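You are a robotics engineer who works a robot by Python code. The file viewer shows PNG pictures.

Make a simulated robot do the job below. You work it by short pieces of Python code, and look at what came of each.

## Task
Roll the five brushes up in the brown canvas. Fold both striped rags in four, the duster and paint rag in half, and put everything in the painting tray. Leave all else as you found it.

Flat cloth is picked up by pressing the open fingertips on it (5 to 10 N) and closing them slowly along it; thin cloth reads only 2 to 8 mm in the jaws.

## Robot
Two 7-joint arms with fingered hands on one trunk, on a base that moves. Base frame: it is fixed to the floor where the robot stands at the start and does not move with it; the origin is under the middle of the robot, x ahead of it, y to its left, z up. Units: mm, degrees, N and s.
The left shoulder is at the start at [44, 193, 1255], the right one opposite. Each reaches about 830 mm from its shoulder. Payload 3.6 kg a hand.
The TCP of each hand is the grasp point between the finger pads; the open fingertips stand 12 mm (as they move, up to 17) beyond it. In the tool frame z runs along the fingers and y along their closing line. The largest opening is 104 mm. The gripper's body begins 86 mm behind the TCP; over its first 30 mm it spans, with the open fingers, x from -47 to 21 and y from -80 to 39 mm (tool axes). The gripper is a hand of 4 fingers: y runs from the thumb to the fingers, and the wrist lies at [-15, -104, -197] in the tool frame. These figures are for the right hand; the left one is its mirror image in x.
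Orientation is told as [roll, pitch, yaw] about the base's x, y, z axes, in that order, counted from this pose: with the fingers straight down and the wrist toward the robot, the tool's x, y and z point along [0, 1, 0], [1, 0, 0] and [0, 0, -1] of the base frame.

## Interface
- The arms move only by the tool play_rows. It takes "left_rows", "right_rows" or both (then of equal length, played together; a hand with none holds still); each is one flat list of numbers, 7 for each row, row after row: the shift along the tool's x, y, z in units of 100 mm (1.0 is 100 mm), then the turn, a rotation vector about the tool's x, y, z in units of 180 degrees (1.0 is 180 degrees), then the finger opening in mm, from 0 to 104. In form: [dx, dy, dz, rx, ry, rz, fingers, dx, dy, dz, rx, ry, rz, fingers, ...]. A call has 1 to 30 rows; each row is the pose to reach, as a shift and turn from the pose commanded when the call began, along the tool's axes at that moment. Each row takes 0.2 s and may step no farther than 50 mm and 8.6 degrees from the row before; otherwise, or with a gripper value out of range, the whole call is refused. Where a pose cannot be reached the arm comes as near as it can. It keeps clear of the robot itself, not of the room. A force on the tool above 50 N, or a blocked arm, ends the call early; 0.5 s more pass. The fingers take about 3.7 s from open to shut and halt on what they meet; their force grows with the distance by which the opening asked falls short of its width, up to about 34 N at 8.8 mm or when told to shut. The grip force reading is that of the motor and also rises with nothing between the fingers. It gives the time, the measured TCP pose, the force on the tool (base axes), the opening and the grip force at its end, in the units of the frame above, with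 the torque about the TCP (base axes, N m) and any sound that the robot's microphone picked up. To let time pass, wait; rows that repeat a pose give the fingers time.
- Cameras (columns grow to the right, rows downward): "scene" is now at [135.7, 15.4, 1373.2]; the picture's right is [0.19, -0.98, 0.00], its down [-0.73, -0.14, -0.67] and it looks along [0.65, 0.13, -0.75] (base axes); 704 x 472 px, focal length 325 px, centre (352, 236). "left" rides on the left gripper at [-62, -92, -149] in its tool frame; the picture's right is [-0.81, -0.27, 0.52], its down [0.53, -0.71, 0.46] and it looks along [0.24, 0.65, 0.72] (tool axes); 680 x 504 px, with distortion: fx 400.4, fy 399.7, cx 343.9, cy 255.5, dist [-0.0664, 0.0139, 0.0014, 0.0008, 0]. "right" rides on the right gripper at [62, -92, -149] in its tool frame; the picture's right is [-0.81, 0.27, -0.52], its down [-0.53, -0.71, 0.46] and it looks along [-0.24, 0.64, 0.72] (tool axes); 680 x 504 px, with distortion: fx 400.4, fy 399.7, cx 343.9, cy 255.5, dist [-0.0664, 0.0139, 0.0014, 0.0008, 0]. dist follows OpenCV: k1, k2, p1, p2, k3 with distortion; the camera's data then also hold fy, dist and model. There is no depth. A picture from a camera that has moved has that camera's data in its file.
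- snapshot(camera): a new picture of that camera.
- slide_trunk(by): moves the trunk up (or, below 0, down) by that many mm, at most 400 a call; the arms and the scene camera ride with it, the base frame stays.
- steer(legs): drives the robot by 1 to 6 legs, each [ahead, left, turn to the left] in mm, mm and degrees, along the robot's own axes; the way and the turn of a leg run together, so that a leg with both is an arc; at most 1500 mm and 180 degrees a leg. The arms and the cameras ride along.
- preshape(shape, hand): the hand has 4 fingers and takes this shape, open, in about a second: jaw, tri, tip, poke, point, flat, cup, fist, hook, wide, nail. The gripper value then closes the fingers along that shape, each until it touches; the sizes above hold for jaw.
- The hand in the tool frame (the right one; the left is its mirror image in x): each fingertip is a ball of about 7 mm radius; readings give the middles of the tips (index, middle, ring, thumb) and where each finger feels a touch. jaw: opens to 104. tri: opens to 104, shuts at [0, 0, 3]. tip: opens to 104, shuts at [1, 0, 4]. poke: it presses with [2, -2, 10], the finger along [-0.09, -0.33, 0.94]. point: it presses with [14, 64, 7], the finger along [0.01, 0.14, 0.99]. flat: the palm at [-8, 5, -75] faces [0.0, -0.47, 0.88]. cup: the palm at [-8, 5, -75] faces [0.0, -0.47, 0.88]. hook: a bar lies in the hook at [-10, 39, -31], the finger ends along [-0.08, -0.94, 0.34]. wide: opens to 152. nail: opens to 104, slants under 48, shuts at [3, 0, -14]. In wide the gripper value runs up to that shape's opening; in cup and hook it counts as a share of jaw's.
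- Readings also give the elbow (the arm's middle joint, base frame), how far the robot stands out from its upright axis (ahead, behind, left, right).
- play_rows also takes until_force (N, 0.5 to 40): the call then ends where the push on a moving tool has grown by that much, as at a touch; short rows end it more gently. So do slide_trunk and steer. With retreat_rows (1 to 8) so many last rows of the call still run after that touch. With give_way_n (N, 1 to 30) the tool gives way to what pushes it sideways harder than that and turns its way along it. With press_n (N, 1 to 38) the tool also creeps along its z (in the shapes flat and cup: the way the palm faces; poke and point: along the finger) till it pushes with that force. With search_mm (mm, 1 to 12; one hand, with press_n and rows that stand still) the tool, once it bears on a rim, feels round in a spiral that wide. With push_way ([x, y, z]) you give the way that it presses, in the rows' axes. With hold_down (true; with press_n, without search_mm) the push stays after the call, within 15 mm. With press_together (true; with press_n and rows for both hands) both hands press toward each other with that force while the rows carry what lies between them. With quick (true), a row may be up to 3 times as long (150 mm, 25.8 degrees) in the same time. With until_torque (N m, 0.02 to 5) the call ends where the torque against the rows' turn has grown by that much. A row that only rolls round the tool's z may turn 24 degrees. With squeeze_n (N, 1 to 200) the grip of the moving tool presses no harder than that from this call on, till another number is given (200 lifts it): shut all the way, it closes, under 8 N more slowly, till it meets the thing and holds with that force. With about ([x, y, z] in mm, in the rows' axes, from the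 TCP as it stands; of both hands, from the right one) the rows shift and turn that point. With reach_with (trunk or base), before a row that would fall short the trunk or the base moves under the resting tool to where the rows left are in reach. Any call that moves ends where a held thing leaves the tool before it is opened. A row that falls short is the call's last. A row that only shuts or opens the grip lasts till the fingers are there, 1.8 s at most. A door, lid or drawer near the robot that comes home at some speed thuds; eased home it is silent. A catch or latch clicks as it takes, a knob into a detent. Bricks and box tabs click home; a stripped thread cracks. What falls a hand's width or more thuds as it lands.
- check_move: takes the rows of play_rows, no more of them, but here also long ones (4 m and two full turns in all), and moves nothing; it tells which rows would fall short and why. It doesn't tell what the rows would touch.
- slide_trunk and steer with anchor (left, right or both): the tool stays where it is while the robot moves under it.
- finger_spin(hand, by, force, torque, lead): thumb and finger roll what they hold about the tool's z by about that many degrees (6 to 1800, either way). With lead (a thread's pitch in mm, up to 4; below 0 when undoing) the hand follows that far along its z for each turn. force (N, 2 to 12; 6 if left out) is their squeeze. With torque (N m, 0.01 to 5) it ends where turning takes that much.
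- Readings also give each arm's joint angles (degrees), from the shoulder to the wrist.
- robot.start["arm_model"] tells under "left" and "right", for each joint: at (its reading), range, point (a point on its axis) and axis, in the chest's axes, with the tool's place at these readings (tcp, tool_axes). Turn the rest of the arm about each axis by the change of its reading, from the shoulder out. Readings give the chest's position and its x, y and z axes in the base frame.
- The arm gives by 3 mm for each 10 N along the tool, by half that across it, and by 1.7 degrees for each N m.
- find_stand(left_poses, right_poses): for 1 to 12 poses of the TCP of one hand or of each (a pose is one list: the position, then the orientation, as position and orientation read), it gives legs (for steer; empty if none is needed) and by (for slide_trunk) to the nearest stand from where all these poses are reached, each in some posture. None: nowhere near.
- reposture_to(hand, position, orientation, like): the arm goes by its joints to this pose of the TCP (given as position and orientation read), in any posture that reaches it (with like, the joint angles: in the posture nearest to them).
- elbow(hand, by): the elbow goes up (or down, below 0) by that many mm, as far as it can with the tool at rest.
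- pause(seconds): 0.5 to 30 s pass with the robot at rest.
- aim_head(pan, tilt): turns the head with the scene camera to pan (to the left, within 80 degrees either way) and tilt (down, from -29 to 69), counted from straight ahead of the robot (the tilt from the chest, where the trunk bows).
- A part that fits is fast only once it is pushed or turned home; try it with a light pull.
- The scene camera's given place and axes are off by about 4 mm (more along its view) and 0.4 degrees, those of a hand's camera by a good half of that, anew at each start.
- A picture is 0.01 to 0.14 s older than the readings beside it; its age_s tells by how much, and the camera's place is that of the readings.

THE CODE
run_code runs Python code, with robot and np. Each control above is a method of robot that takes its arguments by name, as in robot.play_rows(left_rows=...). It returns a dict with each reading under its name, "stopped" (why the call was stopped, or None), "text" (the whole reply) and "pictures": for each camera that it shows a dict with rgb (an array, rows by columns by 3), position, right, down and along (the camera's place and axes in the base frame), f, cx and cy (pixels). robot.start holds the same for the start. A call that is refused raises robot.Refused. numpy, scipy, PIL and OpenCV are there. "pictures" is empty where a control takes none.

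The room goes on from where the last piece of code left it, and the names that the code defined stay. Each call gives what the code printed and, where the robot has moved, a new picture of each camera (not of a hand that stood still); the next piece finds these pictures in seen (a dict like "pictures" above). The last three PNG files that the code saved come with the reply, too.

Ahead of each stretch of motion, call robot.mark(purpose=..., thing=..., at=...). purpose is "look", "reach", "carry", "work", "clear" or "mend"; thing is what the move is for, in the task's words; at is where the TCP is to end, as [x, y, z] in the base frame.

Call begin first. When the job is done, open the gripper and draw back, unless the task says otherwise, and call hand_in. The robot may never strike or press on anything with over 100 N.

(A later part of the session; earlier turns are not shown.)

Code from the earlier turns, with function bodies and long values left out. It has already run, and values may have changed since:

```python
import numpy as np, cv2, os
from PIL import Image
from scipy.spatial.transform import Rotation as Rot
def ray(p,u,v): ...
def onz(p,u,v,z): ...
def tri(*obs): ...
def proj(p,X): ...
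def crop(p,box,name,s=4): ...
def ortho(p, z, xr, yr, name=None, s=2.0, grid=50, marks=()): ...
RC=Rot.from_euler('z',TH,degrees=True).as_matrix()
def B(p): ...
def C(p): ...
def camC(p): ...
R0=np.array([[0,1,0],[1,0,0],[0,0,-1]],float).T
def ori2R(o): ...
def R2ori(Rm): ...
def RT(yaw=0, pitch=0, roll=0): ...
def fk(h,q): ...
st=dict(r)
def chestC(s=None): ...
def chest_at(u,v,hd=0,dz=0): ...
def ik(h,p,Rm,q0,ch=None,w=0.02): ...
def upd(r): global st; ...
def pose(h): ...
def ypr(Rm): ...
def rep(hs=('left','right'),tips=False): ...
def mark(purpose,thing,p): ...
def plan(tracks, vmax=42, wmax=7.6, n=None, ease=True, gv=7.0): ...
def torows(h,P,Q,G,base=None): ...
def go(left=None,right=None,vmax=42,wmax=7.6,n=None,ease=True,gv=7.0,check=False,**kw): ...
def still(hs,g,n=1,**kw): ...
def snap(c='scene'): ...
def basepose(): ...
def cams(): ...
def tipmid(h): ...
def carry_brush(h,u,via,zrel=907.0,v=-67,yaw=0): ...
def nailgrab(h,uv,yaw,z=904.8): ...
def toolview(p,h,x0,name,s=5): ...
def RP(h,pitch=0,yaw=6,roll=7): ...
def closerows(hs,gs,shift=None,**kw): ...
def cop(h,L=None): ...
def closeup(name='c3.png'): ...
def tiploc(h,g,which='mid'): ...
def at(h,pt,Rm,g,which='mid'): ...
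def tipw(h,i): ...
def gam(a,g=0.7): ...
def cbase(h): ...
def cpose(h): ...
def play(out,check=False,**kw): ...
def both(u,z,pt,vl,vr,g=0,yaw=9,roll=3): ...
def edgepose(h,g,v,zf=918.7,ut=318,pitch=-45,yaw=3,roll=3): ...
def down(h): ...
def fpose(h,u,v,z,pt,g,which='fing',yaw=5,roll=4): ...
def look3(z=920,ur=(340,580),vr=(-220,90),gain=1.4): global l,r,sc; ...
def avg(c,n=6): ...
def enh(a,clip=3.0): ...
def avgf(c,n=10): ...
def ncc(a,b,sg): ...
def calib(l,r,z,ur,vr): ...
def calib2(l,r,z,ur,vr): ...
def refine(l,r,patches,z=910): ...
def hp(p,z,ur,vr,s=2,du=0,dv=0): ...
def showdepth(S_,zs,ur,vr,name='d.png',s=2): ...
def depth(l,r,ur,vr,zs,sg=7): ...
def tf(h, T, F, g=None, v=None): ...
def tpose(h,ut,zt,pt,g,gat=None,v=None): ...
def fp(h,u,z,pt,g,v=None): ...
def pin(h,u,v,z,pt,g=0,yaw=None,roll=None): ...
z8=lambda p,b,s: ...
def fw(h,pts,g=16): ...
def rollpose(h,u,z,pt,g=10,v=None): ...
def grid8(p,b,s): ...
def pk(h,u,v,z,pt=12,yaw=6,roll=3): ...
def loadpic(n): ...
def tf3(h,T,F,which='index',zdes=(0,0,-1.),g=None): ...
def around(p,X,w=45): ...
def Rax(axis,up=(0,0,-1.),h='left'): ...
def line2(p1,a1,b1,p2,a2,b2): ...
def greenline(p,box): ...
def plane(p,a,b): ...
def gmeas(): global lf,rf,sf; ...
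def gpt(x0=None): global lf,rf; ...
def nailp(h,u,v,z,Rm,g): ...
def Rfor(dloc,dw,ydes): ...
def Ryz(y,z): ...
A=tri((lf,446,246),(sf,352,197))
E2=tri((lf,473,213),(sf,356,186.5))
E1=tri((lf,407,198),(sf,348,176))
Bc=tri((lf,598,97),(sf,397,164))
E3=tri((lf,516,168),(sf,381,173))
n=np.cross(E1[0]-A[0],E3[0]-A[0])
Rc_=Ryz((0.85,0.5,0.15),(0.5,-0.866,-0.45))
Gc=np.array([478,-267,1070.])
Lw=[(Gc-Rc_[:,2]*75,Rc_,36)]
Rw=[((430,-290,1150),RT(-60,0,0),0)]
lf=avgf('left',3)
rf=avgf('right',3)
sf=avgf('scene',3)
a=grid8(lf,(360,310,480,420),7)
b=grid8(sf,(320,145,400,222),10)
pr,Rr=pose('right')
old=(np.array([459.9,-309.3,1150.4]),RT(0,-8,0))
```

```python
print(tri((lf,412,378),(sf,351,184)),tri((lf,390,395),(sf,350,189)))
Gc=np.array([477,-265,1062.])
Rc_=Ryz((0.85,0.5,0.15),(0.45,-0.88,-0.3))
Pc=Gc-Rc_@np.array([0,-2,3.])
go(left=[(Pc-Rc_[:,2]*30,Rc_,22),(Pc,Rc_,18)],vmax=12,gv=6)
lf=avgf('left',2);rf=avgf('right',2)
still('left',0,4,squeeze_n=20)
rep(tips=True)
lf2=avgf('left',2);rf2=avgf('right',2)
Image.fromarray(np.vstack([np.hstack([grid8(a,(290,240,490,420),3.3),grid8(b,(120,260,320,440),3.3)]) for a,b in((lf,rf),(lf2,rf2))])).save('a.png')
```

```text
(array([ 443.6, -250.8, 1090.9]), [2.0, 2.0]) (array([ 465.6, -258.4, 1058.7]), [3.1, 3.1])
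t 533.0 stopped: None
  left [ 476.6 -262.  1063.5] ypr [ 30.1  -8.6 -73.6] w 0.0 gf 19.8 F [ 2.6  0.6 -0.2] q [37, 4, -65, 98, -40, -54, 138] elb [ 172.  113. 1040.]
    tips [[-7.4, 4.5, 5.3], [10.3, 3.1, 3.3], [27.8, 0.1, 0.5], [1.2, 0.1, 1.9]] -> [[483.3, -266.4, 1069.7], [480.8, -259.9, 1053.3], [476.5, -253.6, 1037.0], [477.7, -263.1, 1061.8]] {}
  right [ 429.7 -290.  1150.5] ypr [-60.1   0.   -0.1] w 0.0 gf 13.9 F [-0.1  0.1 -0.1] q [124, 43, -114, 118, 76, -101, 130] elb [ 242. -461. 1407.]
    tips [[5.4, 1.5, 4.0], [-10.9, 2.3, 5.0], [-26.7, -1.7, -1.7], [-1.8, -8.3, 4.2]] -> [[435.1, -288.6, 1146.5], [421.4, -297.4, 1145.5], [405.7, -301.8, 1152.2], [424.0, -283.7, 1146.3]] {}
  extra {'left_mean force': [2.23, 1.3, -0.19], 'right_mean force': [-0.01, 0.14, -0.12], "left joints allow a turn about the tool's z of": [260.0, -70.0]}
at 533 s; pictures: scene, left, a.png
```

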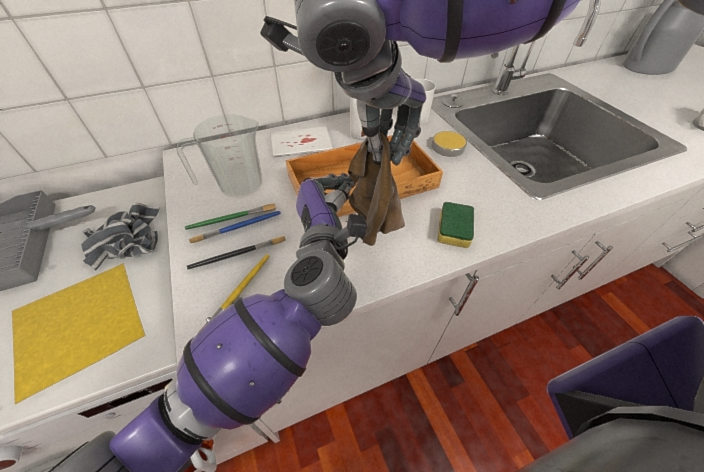

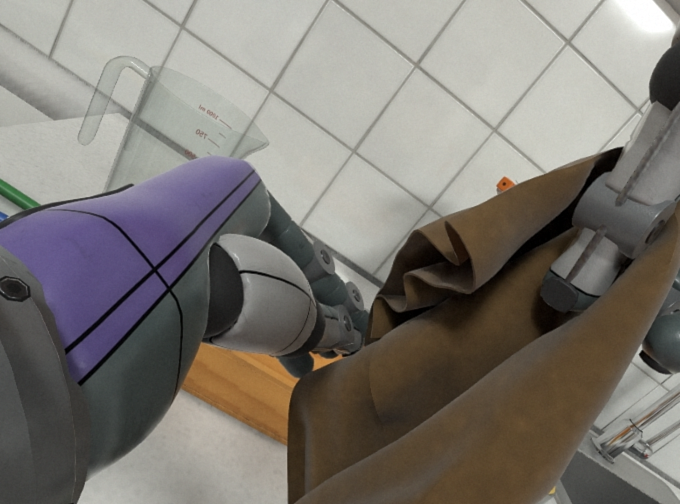

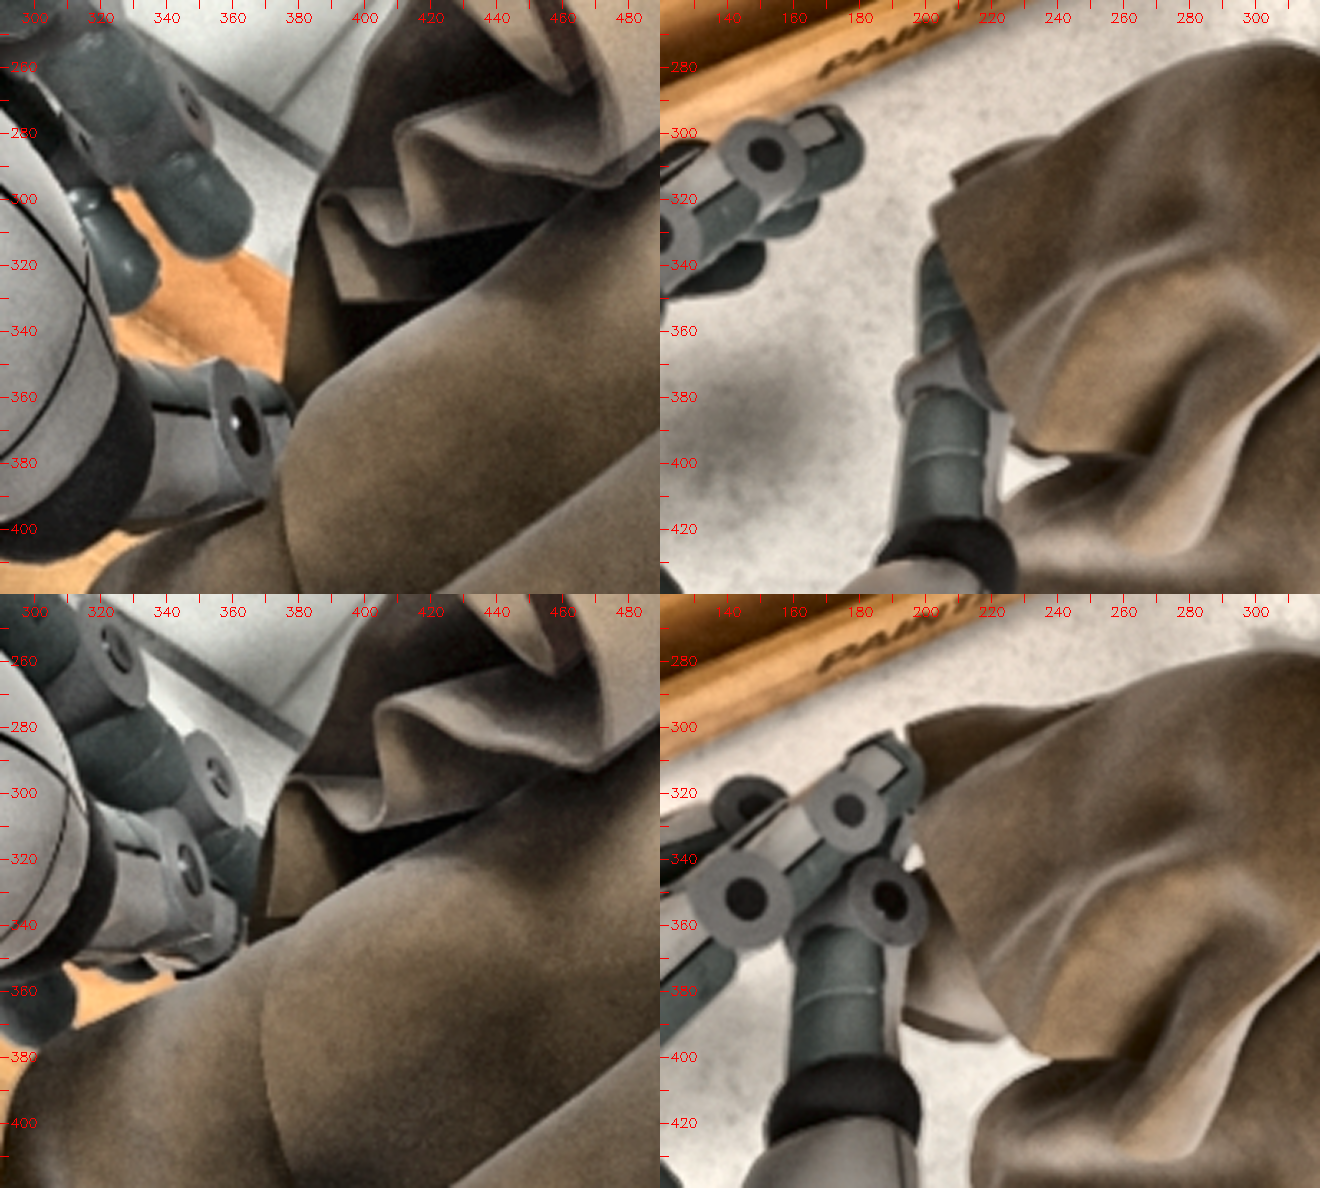

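```python
pl,Rl=cpose('left')
Rc_=Ryz((0.95,0.2,0.2),(0.2,-0.95,-0.35))
go(left=[(pl-Rl[:,2]*35,Rl,22),((400,-195,1025),Rc_,36)],vmax=20,gv=8)
upd(robot.pause(seconds=1))
lf=avgf('left',2);rf=avgf('right',2);sf=avgf('scene',2)
Image.fromarray(np.hstack([grid8(lf,(300,130,680,460),2.7),grid8(sf,(330,140,430,262),7.3)[:891]])).save('a.png')
```

```text
at 536 s; pictures: scene, left, a.png
```

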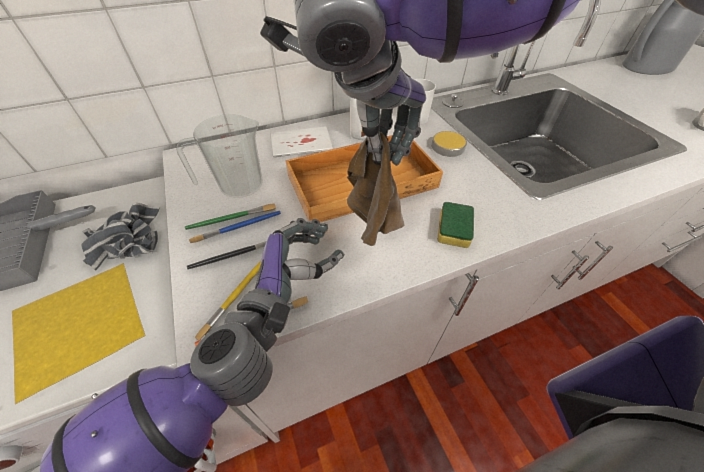

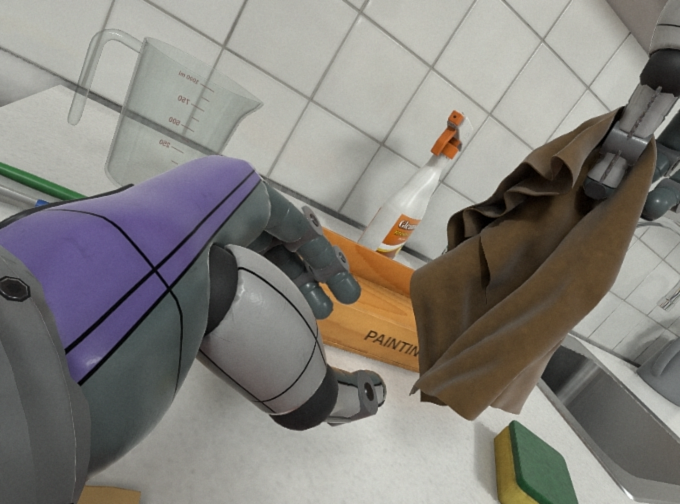

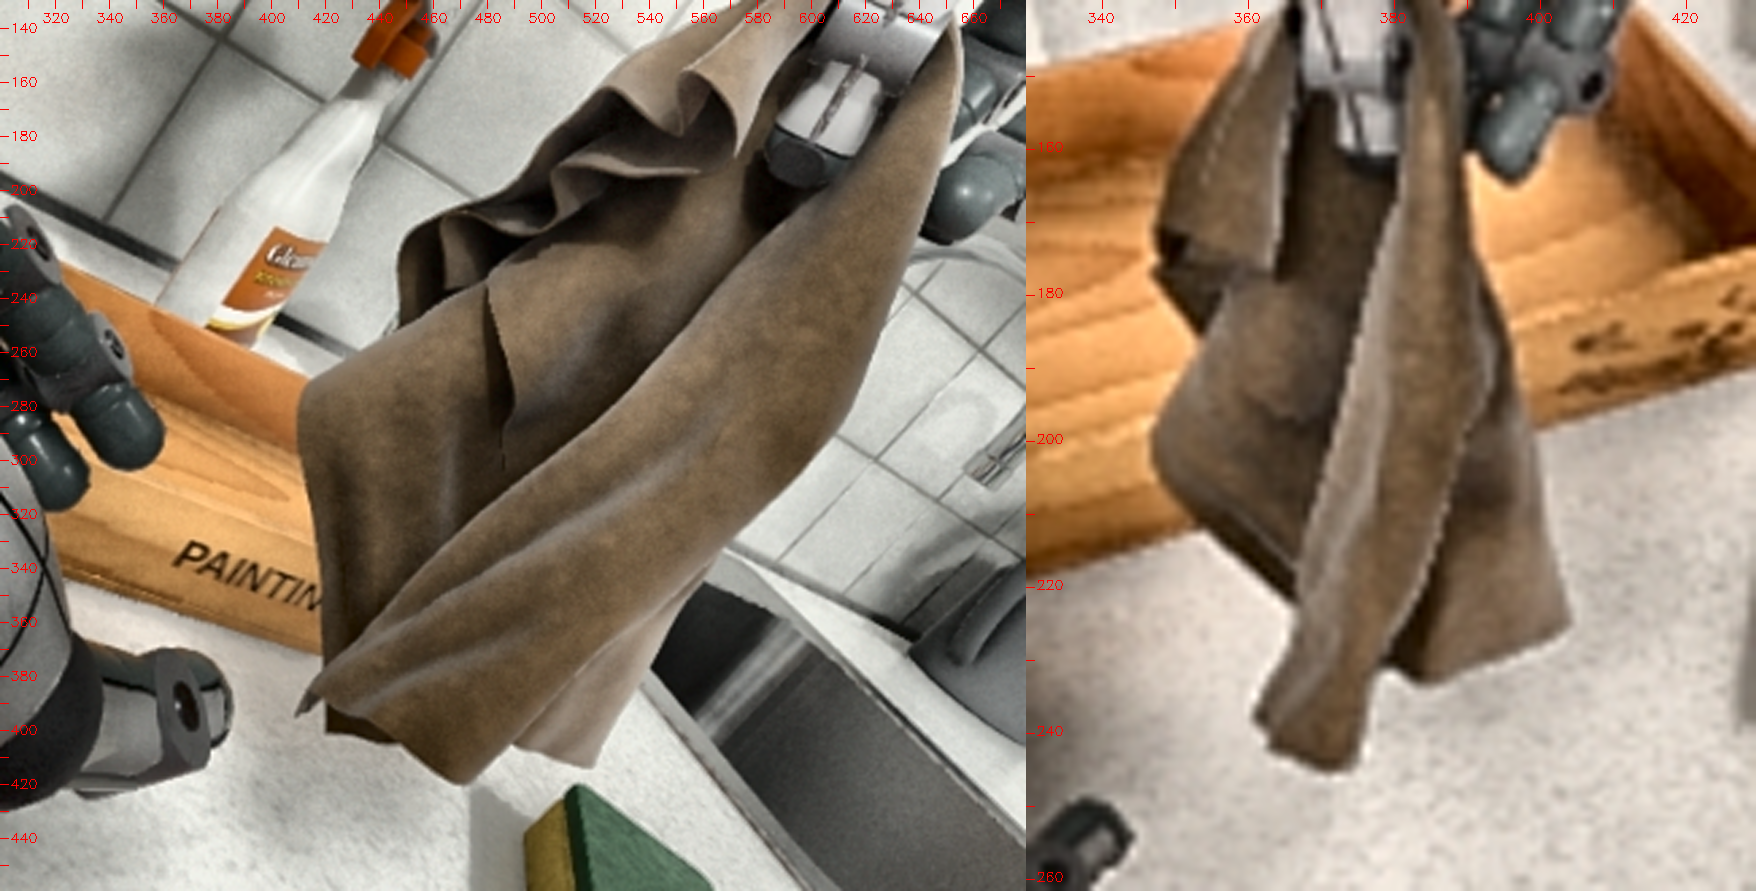

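```python
P1=tri((lf,409,395),(sf,361,238));P2=tri((lf,470,420),(sf,373,245));P3=tri((lf,420,401),(sf,378,231));P4=tri((lf,520,413),(sf,404,225))
print(P1,P2,P3,P4,sep='\n')
a=grid8(rf,(140,260,400,504),4)
for P in (P1,P2,P3,P4):
    q=proj(rf,P[0])[0];cv2.circle(a,(int((q[0]-140+.5)*4),int((q[1]-260+.5)*4)),5,(255,0,255),-1)
Image.fromarray(a).save('a.png')
```

```text
(array([ 404.6, -254.6,  998.2]), [4.2, 4.2])
(array([ 368.1, -257.9, 1021.9]), [2.6, 2.6])
(array([ 431.2, -299.1,  971.3]), [2.1, 2.1])
(array([ 392.9, -327. , 1015.1]), [2.5, 2.5])
at 536 s; pictures: a.png
```

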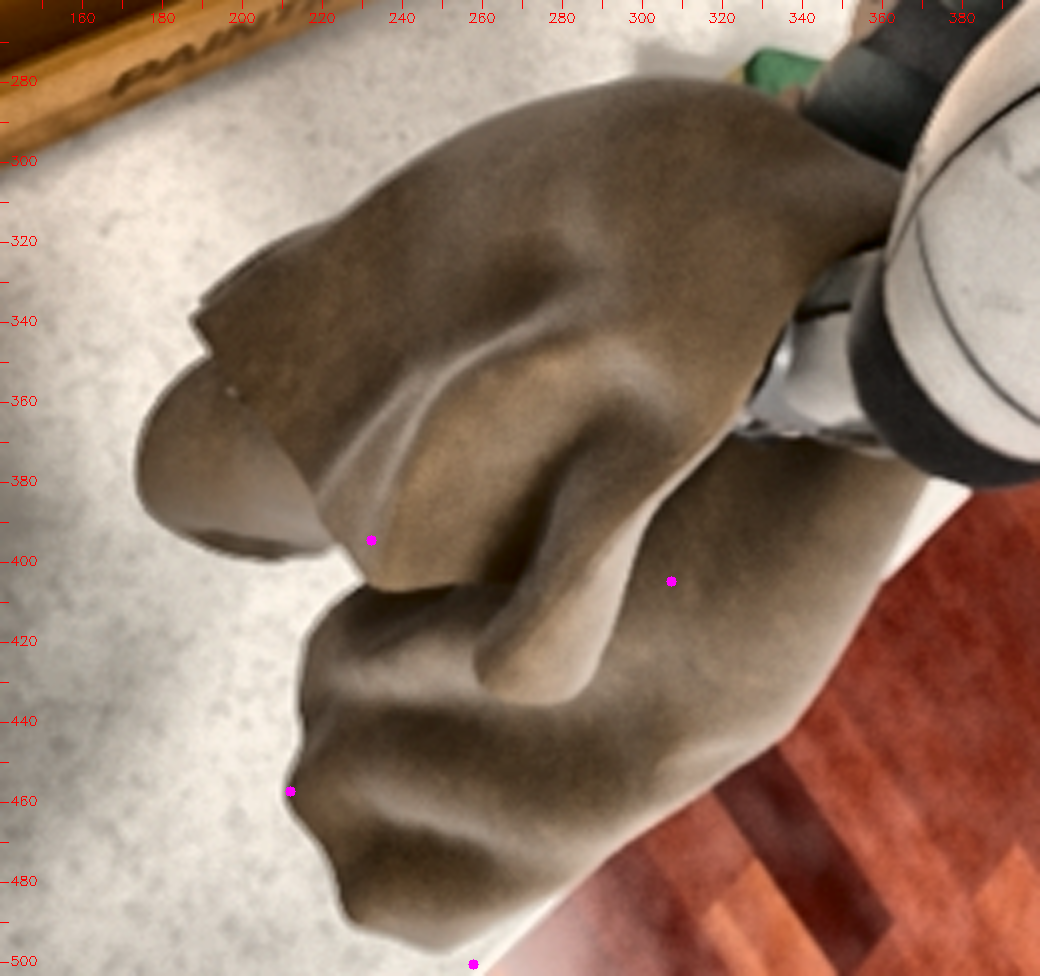

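```python
Rc_=Ryz((0.93,0.29,0.15),(0.29,-0.93,-0.25))
Rw=[((430,-290,1200),RT(0,0,0),0)];Lw=[((420,-235,1005),Rc_,40)]
mark('mend','brown canvas',(438,-294,1038))
r_=go(left=Lw,right=Rw,check=True)
go(left=Lw,right=Rw,vmax=20,wmax=6,gv=7)
upd(robot.pause(seconds=1))
rep()
lf=avgf('left',2);rf=avgf('right',2);sf=avgf('scene',2)
Image.fromarray(np.hstack([grid8(lf,(300,130,680,460),2.7),grid8(sf,(330,110,430,232),7.3)[:891]])).save('a.png')
```

```text
10 rows; every row is in reach
left fingertips at the last pose, as now bent (base frame): [[494.0, -87.0, 1013.0], [494.0, -81.0, 997.0], [491.0, -74.0, 982.0], [453.0, -113.0, 999.0]]
right fingertips at the last pose, as now bent (base frame): [[499.0, -140.0, 1196.0], [503.0, -155.0, 1195.0], [504.0, -172.0, 1201.0], [491.0, -150.0, 1196.0]]
t 540.5 stopped: None
  left [ 420.3 -234.5 1004.6] ypr [ 17.2  -8.9 -75.6] w 40.9 gf 0.0 F [ 2.5  0.7 -0.2] q [28, 16, -65, 102, -46, -33, 146] elb [ 128.  177. 1024.]
  right [ 430.6 -290.1 1199.7] ypr [ 0.3 -0.1  0.2] w 0.0 gf 13.8 F [-0.   0.2 -0.1] q [131, 64, -110, 126, 74, -72, 64] elb [ 154. -539. 1388.]
  extra {'left_mean force': [2.24, 1.3, -0.34], 'right_mean force': [-0.21, 0.16, -0.16]}
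at 541 s; pictures: scene, right, left, a.png
```

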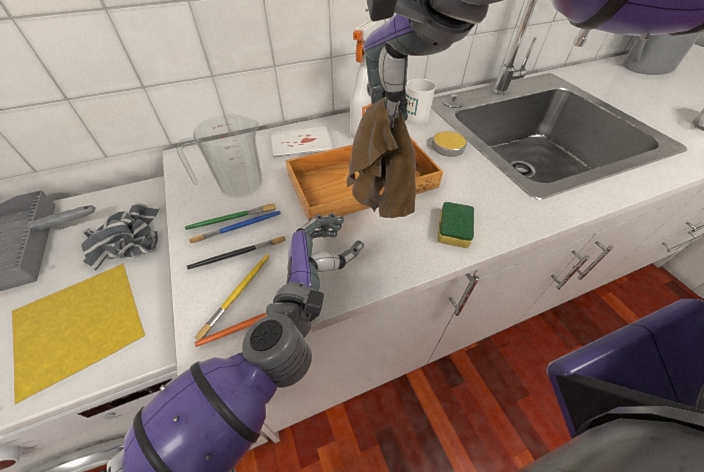

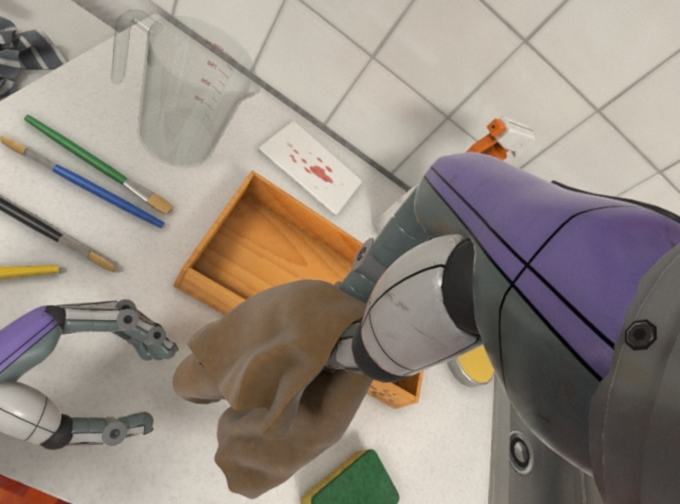

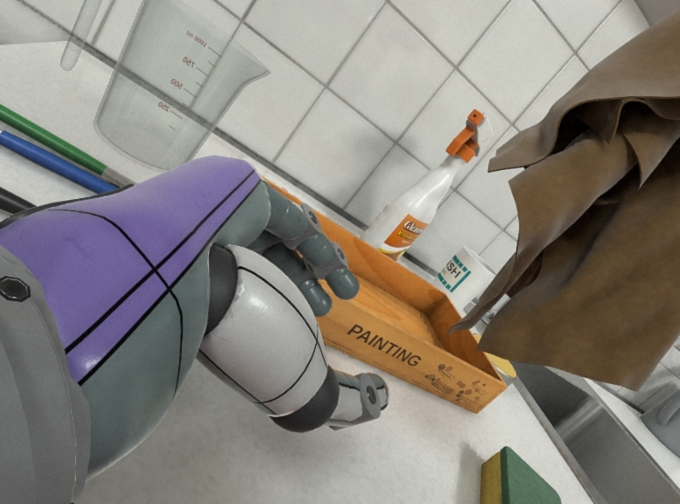

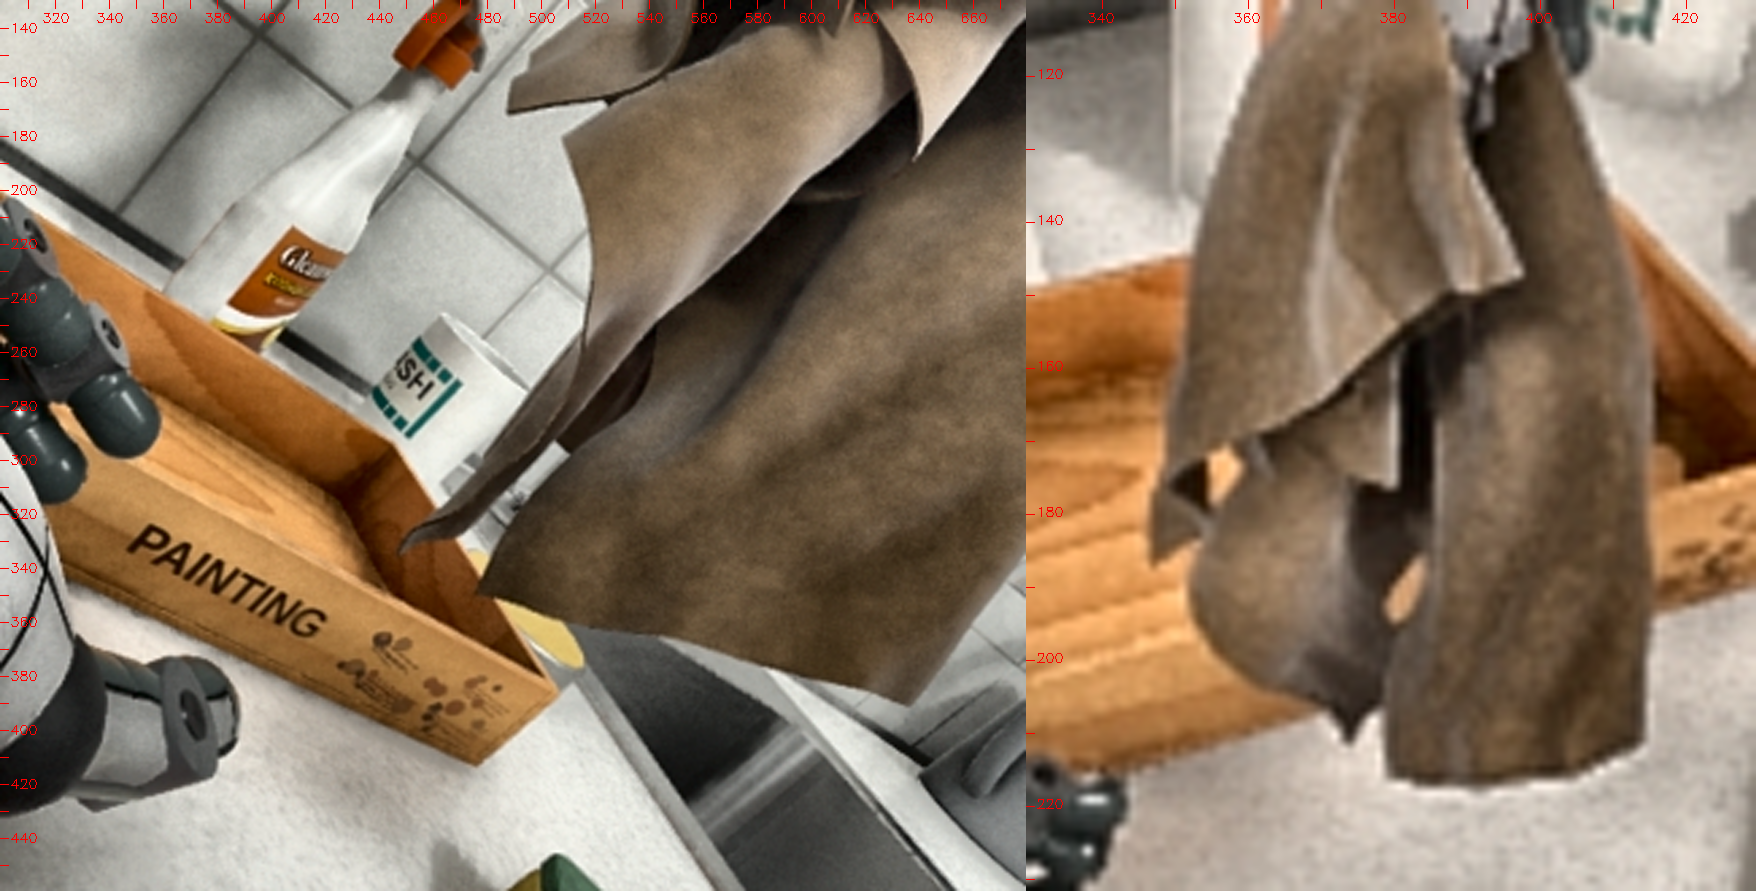

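```python
P1=tri((lf,475,349),(sf,379,216));P3=tri((lf,448,334),(sf,374,211));P2=tri((lf,635,391),(sf,414,211));print(P1,P3,P2,sep='\n')
print(proj(sf,tipw('left',3)),proj(sf,tipw('left',0)),proj(rf,P1[0]),proj(rf,P3[0]))
print(tri((lf,475,349),(rf,215,463)))
Image.fromarray(np.hstack([grid8(sf,(300,200,380,280),9),grid8(rf,(110,310,300,500),3.79)[:720]])).save('a.png')
```

```text
(array([ 413.9, -289.4, 1032.2]), [2.5, 2.5])
(array([ 435.5, -290.8, 1023. ]), [2.7, 2.7])
(array([ 372.6, -326.1, 1068.8]), [2.3, 2.3])
[[359.34458917 244.5112708 ]] [[341.36702605 220.43372769]] [[218.80707306 421.03207586]] [[229.7512619  397.52200152]]
(array([ 396.1, -291.3, 1034.4]), [12.3, 12.3])
at 541 s; pictures: a.png
```

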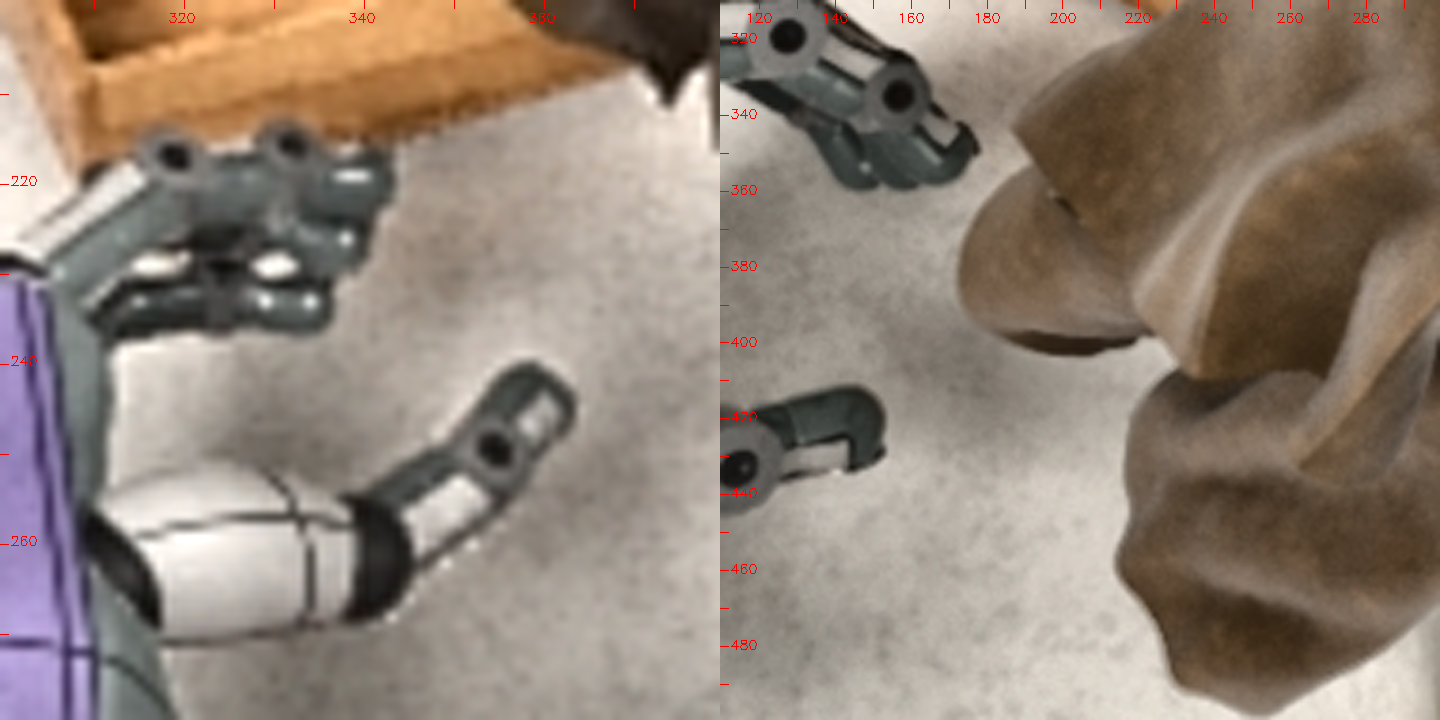

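```python
print(tri((lf,490,295),(sf,371,200)),tri((lf,516,250),(sf,357,198)))
Gc=np.array([437,-293,1041.])
Rc_=Ryz((0.9,0.42,0.1),(0.42,-0.9,-0.1))
Pc=Gc-Rc_@np.array([0,-1,2.])
go(left=[(Pc+[-6,14,-32],Rc_,28),(Pc+[-1,2,-12],Rc_,24),(Pc,Rc_,22)],vmax=12,gv=6)
rep(['left'],tips=True)
lf=avgf('left',2);sf=avgf('scene',2)
Image.fromarray(np.hstack([grid8(lf,(280,220,480,420),4),grid8(sf,(330,160,410,240),10)])).save('a.png')
```

```text
(array([ 429.3, -282.9, 1055.9]), [4.9, 4.9]) (array([ 413. , -254.7, 1082.4]), [8.6, 8.6])
t 542.8 stopped: None
  left [ 437.2 -291.3 1041.3] ypr [ 25.3  -5.7 -84.4] w 21.0 gf 0.1 F [ 2.9  1.  -0.6] q [24, 0, -60, 92, -59, -35, 153] elb [ 112.   91. 1013.]
    tips [[-5.5, 18.3, 4.6], [11.1, 17.4, 4.6], [27.2, 19.1, 0.6], [0.9, -19.3, 3.0]] -> [[455.4, -288.4, 1048.1], [455.4, -286.6, 1031.6], [456.0, -280.2, 1016.2], [421.2, -302.1, 1038.2]] {}
  extra {"left joints allow a turn about the tool's z of": [20.0, -80.0]}
at 543 s; pictures: scene, left, a.png
```

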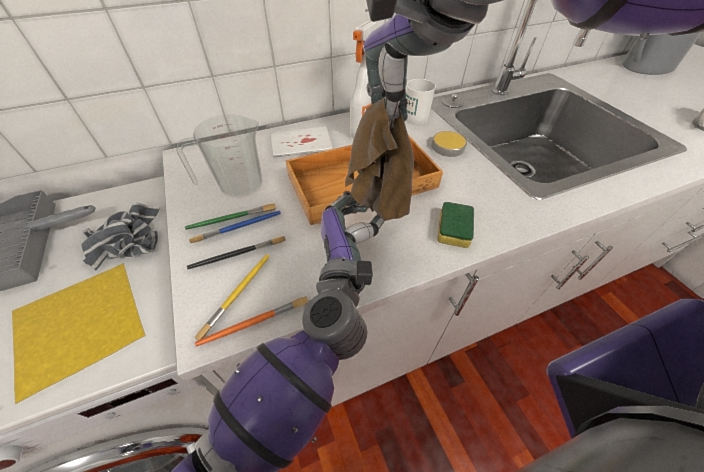

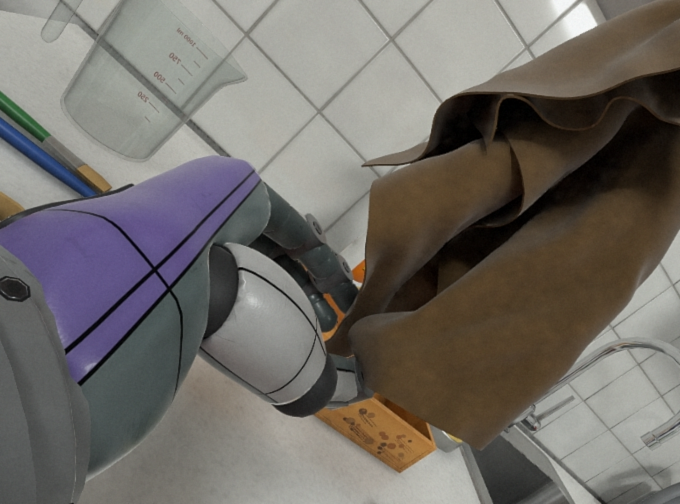

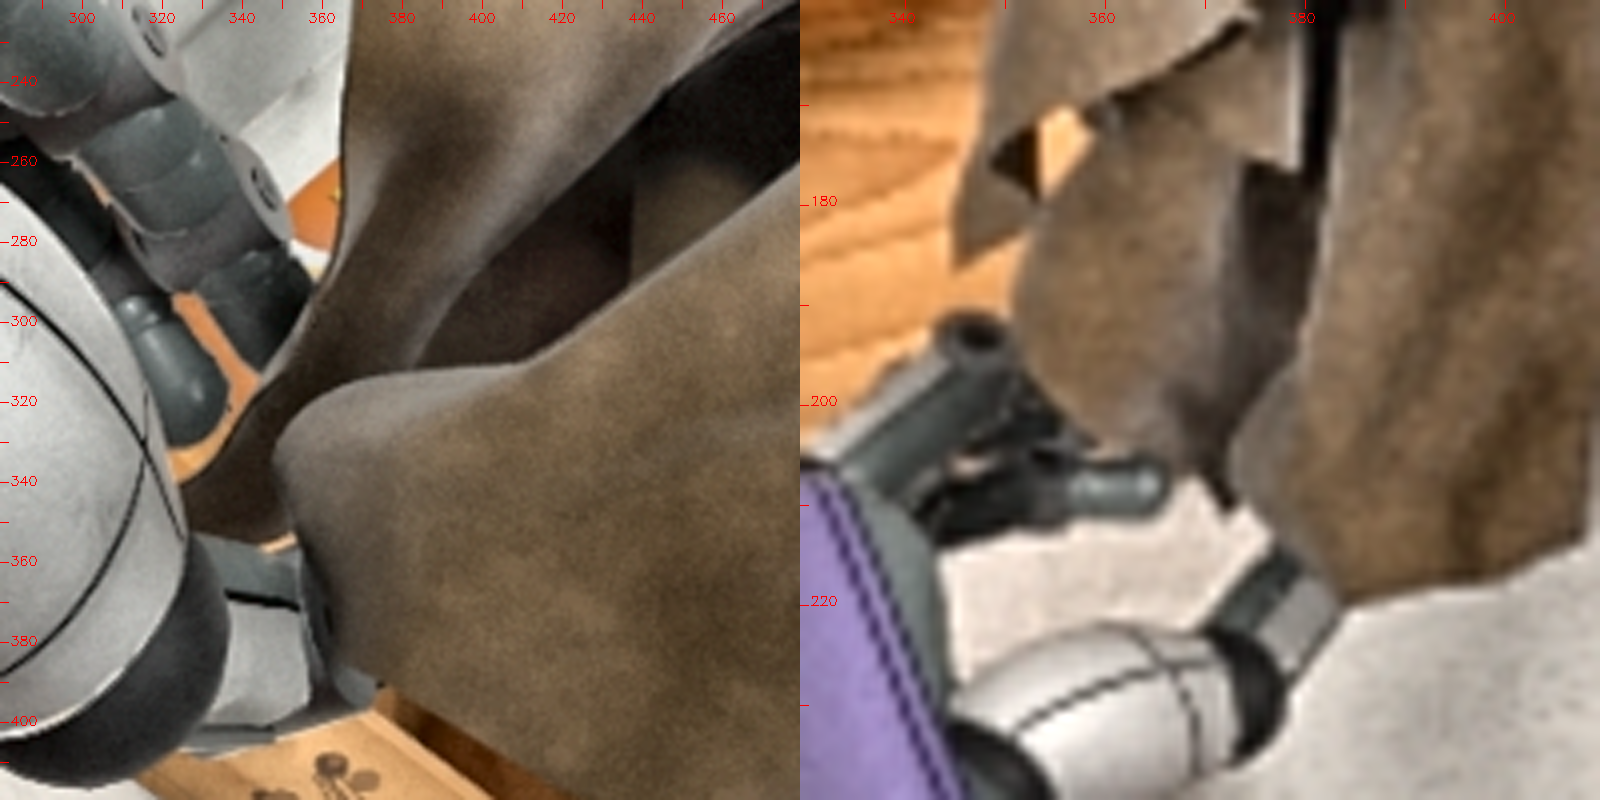

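```python
pl,Rl=cpose('left')
go(left=[(pl+Rl[:,2]*3+[0,0,2],Rl,12)],gv=6,ease=False)
still('left',0,4,squeeze_n=20)
rep(['left'],tips=True)
mark('mend','brown canvas',(435,-210,1085))
go(left=[((438,-262,1052),Rl,0),((435,-210,1085),RT(5,-8,-65),0)],vmax=14)
rep()
lf=avgf('left',2);sf=avgf('scene',2)
```

```text
STOPPED stopped in row 1 (left hand): the held thing left the tool; the commanded pose is now the measured one
t 544.8 stopped: stopped in row 1 (left hand): the held thing left the tool; the commanded pose is now the measured one
  left [ 438.3 -293.9 1043.4] ypr [ 25.3  -5.6 -84.4] w 6.3 gf 0.0 F [ 3.   0.9 -0.5] q [24, 0, -60, 92, -59, -35, 152] elb [ 113.   89. 1014.]
    tips [[-6.2, 11.1, 4.3], [11.2, 10.2, 4.1], [27.0, 8.3, 1.2], [-0.1, -10.5, 2.6]] -> [[449.9, -293.8, 1050.2], [449.8, -291.8, 1032.9], [447.5, -287.9, 1017.4], [430.0, -300.7, 1042.2]] {}
  extra {'left_mean force': [2.57, 1.77, -0.53], 'right_mean force': [-0.2, 0.22, -0.14], "left joints allow a turn about the tool's z of": [20.0, -80.0], 'stopped in row 1 (left hand)': 'the held thing left the tool; the commanded pose is now the measured one'}
t 547.2 stopped: None
  left [ 434.7 -209.7 1084.7] ypr [  5.   -8.2 -65. ] w 0.0 gf 20.4 F [ 1.8  0.2 -0.1] q [52, 28, -72, 115, -3, -41, 123] elb [ 218.  239. 1108.]
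  right [ 430.5 -289.9 1199.6] ypr [ 0.3 -0.1  0.2] w 0.0 gf 14.1 F [ 0.2  0.2 -0.3] q [131, 64, -110, 126, 74, -72, 64] elb [ 154. -539. 1388.]
  extra {"left joints allow a turn about the tool's z of": [330.0, -130.0]}
at 548 s; pictures: scene, left
```

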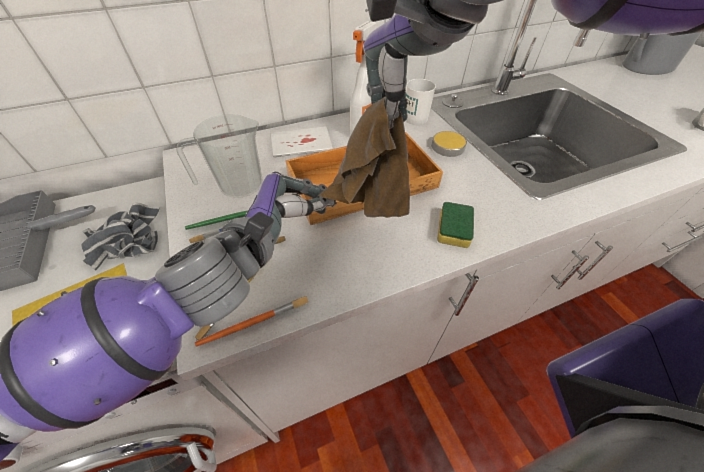

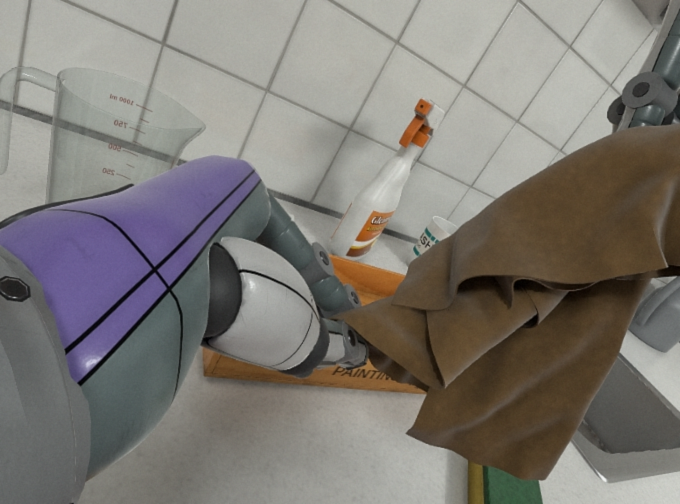

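```python
Lw=[((435,-170,1170),RT(0,-15,-58),0),((435,-175,1270),RT(-5,-22,-50),0)]
Rw=[((430,-300,1175),RT(0,-5,8),0),((430,-305,1160),RT(3,-12,20),0)]
mark('mend','brown canvas',(435,-175,1270))
r_=go(left=Lw,right=Rw,check=True)
go(left=Lw,right=Rw,vmax=22)
rep()
lf=avgf('left',2);rf=avgf('right',2);sf=avgf('scene',2)
```

```text
7 rows; every row is in reach
left fingertips at the last pose, as now bent (base frame): [[473.0, -41.0, 1273.0], [474.0, -30.0, 1262.0], [473.0, -17.0, 1251.0], [466.0, -37.0, 1265.0]]
right fingertips at the last pose, as now bent (base frame): [[503.0, -153.0, 1159.0], [509.0, -167.0, 1152.0], [511.0, -184.0, 1152.0], [496.0, -163.0, 1154.0]]
t 551.0 stopped: None
  left [ 435.6 -176.7 1269.1] ypr [ -5.1 -21.5 -49.9] w 0.0 gf 20.0 F [ 1.7 -3.5 -3.2] q [87, 36, -72, 126, 31, -53, 106] elb [ 279.  274. 1268.]
  right [ 429.8 -304.3 1161.5] ypr [  2.9 -11.9  20.3] w 0.0 gf 14.3 F [-0.5  3.3  3.3] q [121, 84, -113, 130, 65, -42, 60] elb [  72. -578. 1322.]
  extra {"left joints allow a turn about the tool's z of": [360.0, -100.0], "right joints allow a turn about the tool's z of": [130.0, -20.0]}
at 552 s; pictures: scene, right, left
```

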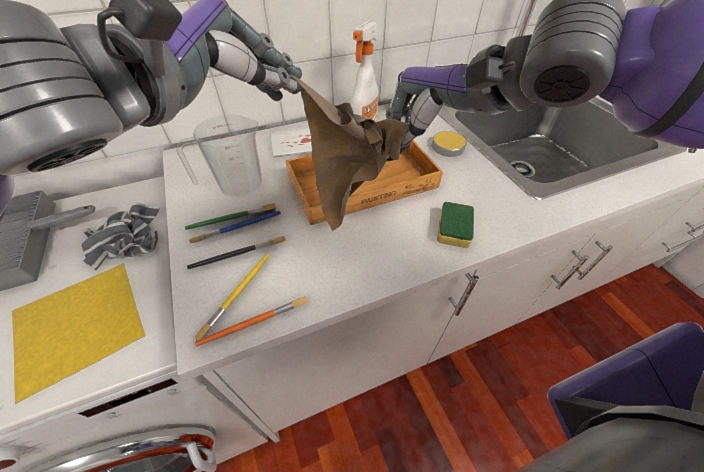

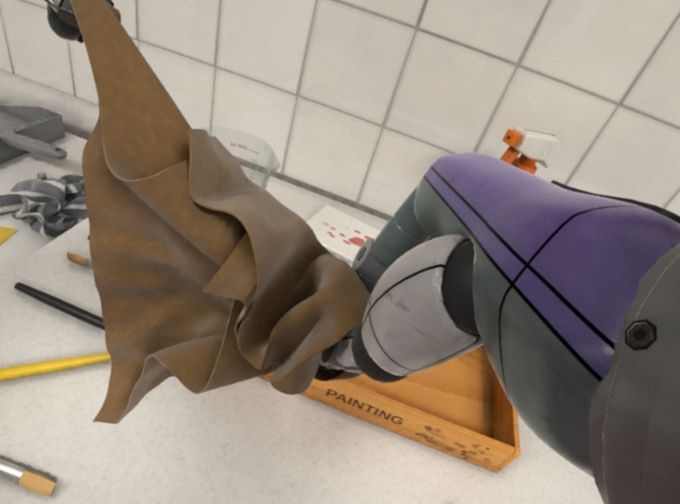

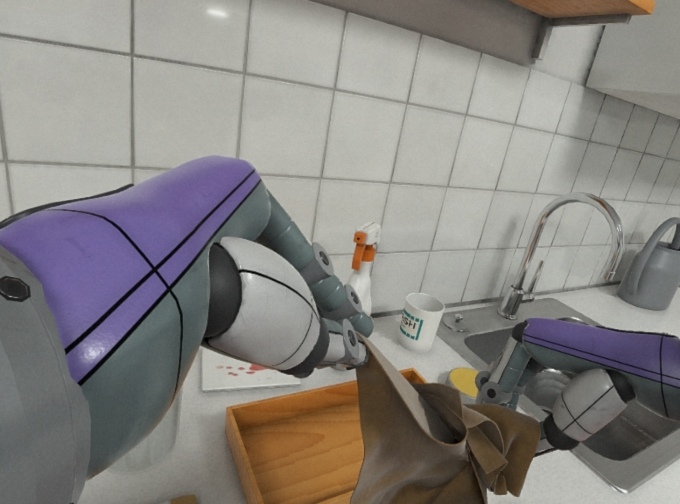

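```python
mark('clear','brown canvas',(420,-370,1110))
Rr=cpose('right')[1]
go(right=[((430,-297,1166),Rr,24),((428,-310,1178),Rr,46),((420,-370,1170),RT(0,-15,35),50)],vmax=22,gv=9)
r_=upd(robot.elbow(hand='right',by=-220));print(r_['stopped'])
rep()
lf=avgf('left',2);rf=avgf('right',2);sf=avgf('scene',2)
Image.fromarray(grid8(sf,(250,70,390,260),5)).save('a.png')
```

```text
None
t 556.4 stopped: None
  left [ 435.8 -175.4 1270.3] ypr [ -5.1 -21.6 -50. ] w 0.0 gf 19.9 F [ 1.4 -0.6  0.8] q [87, 36, -72, 126, 31, -53, 106] elb [ 277.  276. 1268.]
  right [ 420.4 -370.3 1171.1] ypr [ -0.1 -15.3  34.7] w 49.0 gf 0.0 F [-0.3  0.1 -0.1] q [161, 105, -147, 121, 93, -40, 26] elb [   6. -576. 1240.]
  extra {'right hand out of reach, approached as far as the arm can': 'row 1'}
at 557 s; pictures: scene, right, a.png
```

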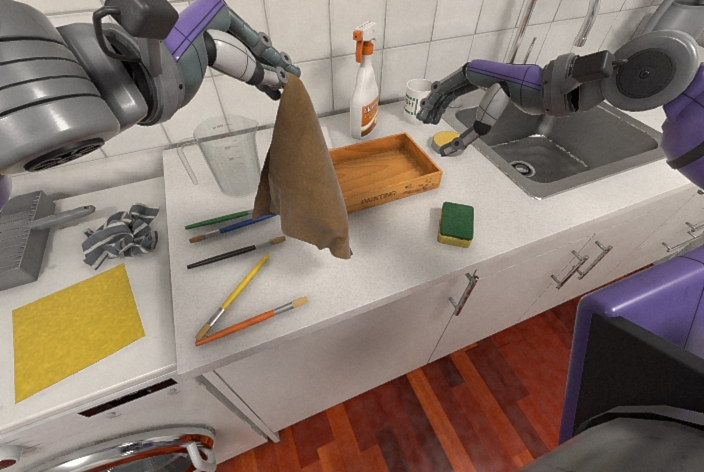

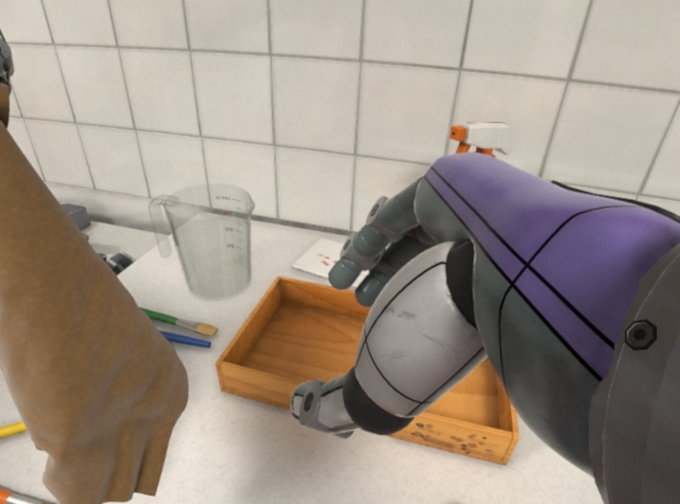

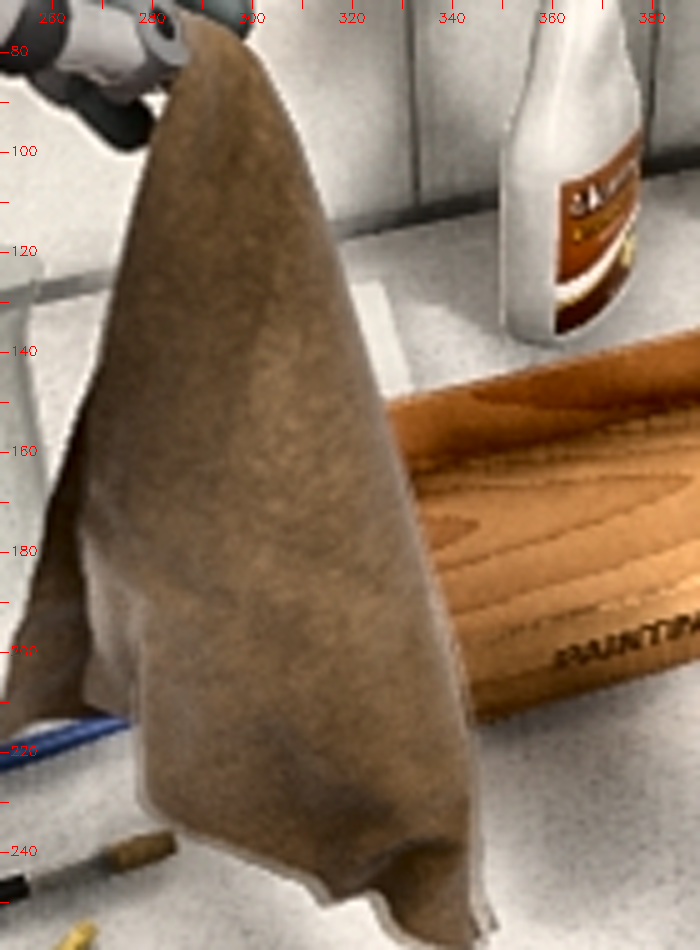

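```python
def R2ori(Rm): 
    return [float(x) for x in Rot.from_matrix(RC@Rm@R0.T).as_euler('xyz',degrees=True)]
print(R2ori(pose('right')[1]),st['right_orientation'])
Lw=[((450,-160,1268),RT(28,-30,-22),0)]
r_=go(left=Lw,check=True)
Rh=Ryz((0.55,-0.8,0.2),(0.75,0.5,-0.4));print(ypr(Rh))
mark('mend','brown canvas',(350,-290,1060))
r_=upd(robot.reposture_to(hand='right',position=[float(x) for x in B((360,-310,1060))],orientation=R2ori(Rh),like=[10,25,-30,125,-20,-40,60]));print(r_['stopped'])
go(left=Lw,vmax=15,wmax=5)
upd(robot.pause(seconds=1))
rep()
lf=avgf('left',2);rf=avgf('right',2);sf=avgf('scene',2)
```

```text
[34.699999999999996, -15.300000000000002, 17.600000000000005] [34.7, -15.3, 17.6]
9 rows; every row is in reach
left fingertips at the last pose, as now bent (base frame): [[485.0, -17.0, 1268.0], [477.0, -6.0, 1262.0], [463.0, 6.0, 1259.0], [475.0, -16.0, 1263.0]]
[-55.5 -11.6  66.4]
None
t 570.9 stopped: None
  left [ 449.8 -160.  1267.8] ypr [ 27.9 -30.1 -21.7] w 0.0 gf 20.0 F [ 0.8 -0.6  0.2] q [112, 5, -90, 115, 38, -115, 125] elb [ 316.  114. 1386.]
  right [ 359.8 -310.  1060. ] ypr [-55.4 -11.7  66.3] w 49.0 gf 0.0 F [-0.2  0.4  0. ] q [-28, 15, 7, 143, -14, -31, 96] elb [-142. -353. 1050.]
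  extra {'left_mean force': [1.11, -0.25, 0.15], 'right_mean force': [-0.34, 0.36, -0.02]}
at 572 s; pictures: scene, right, left
```

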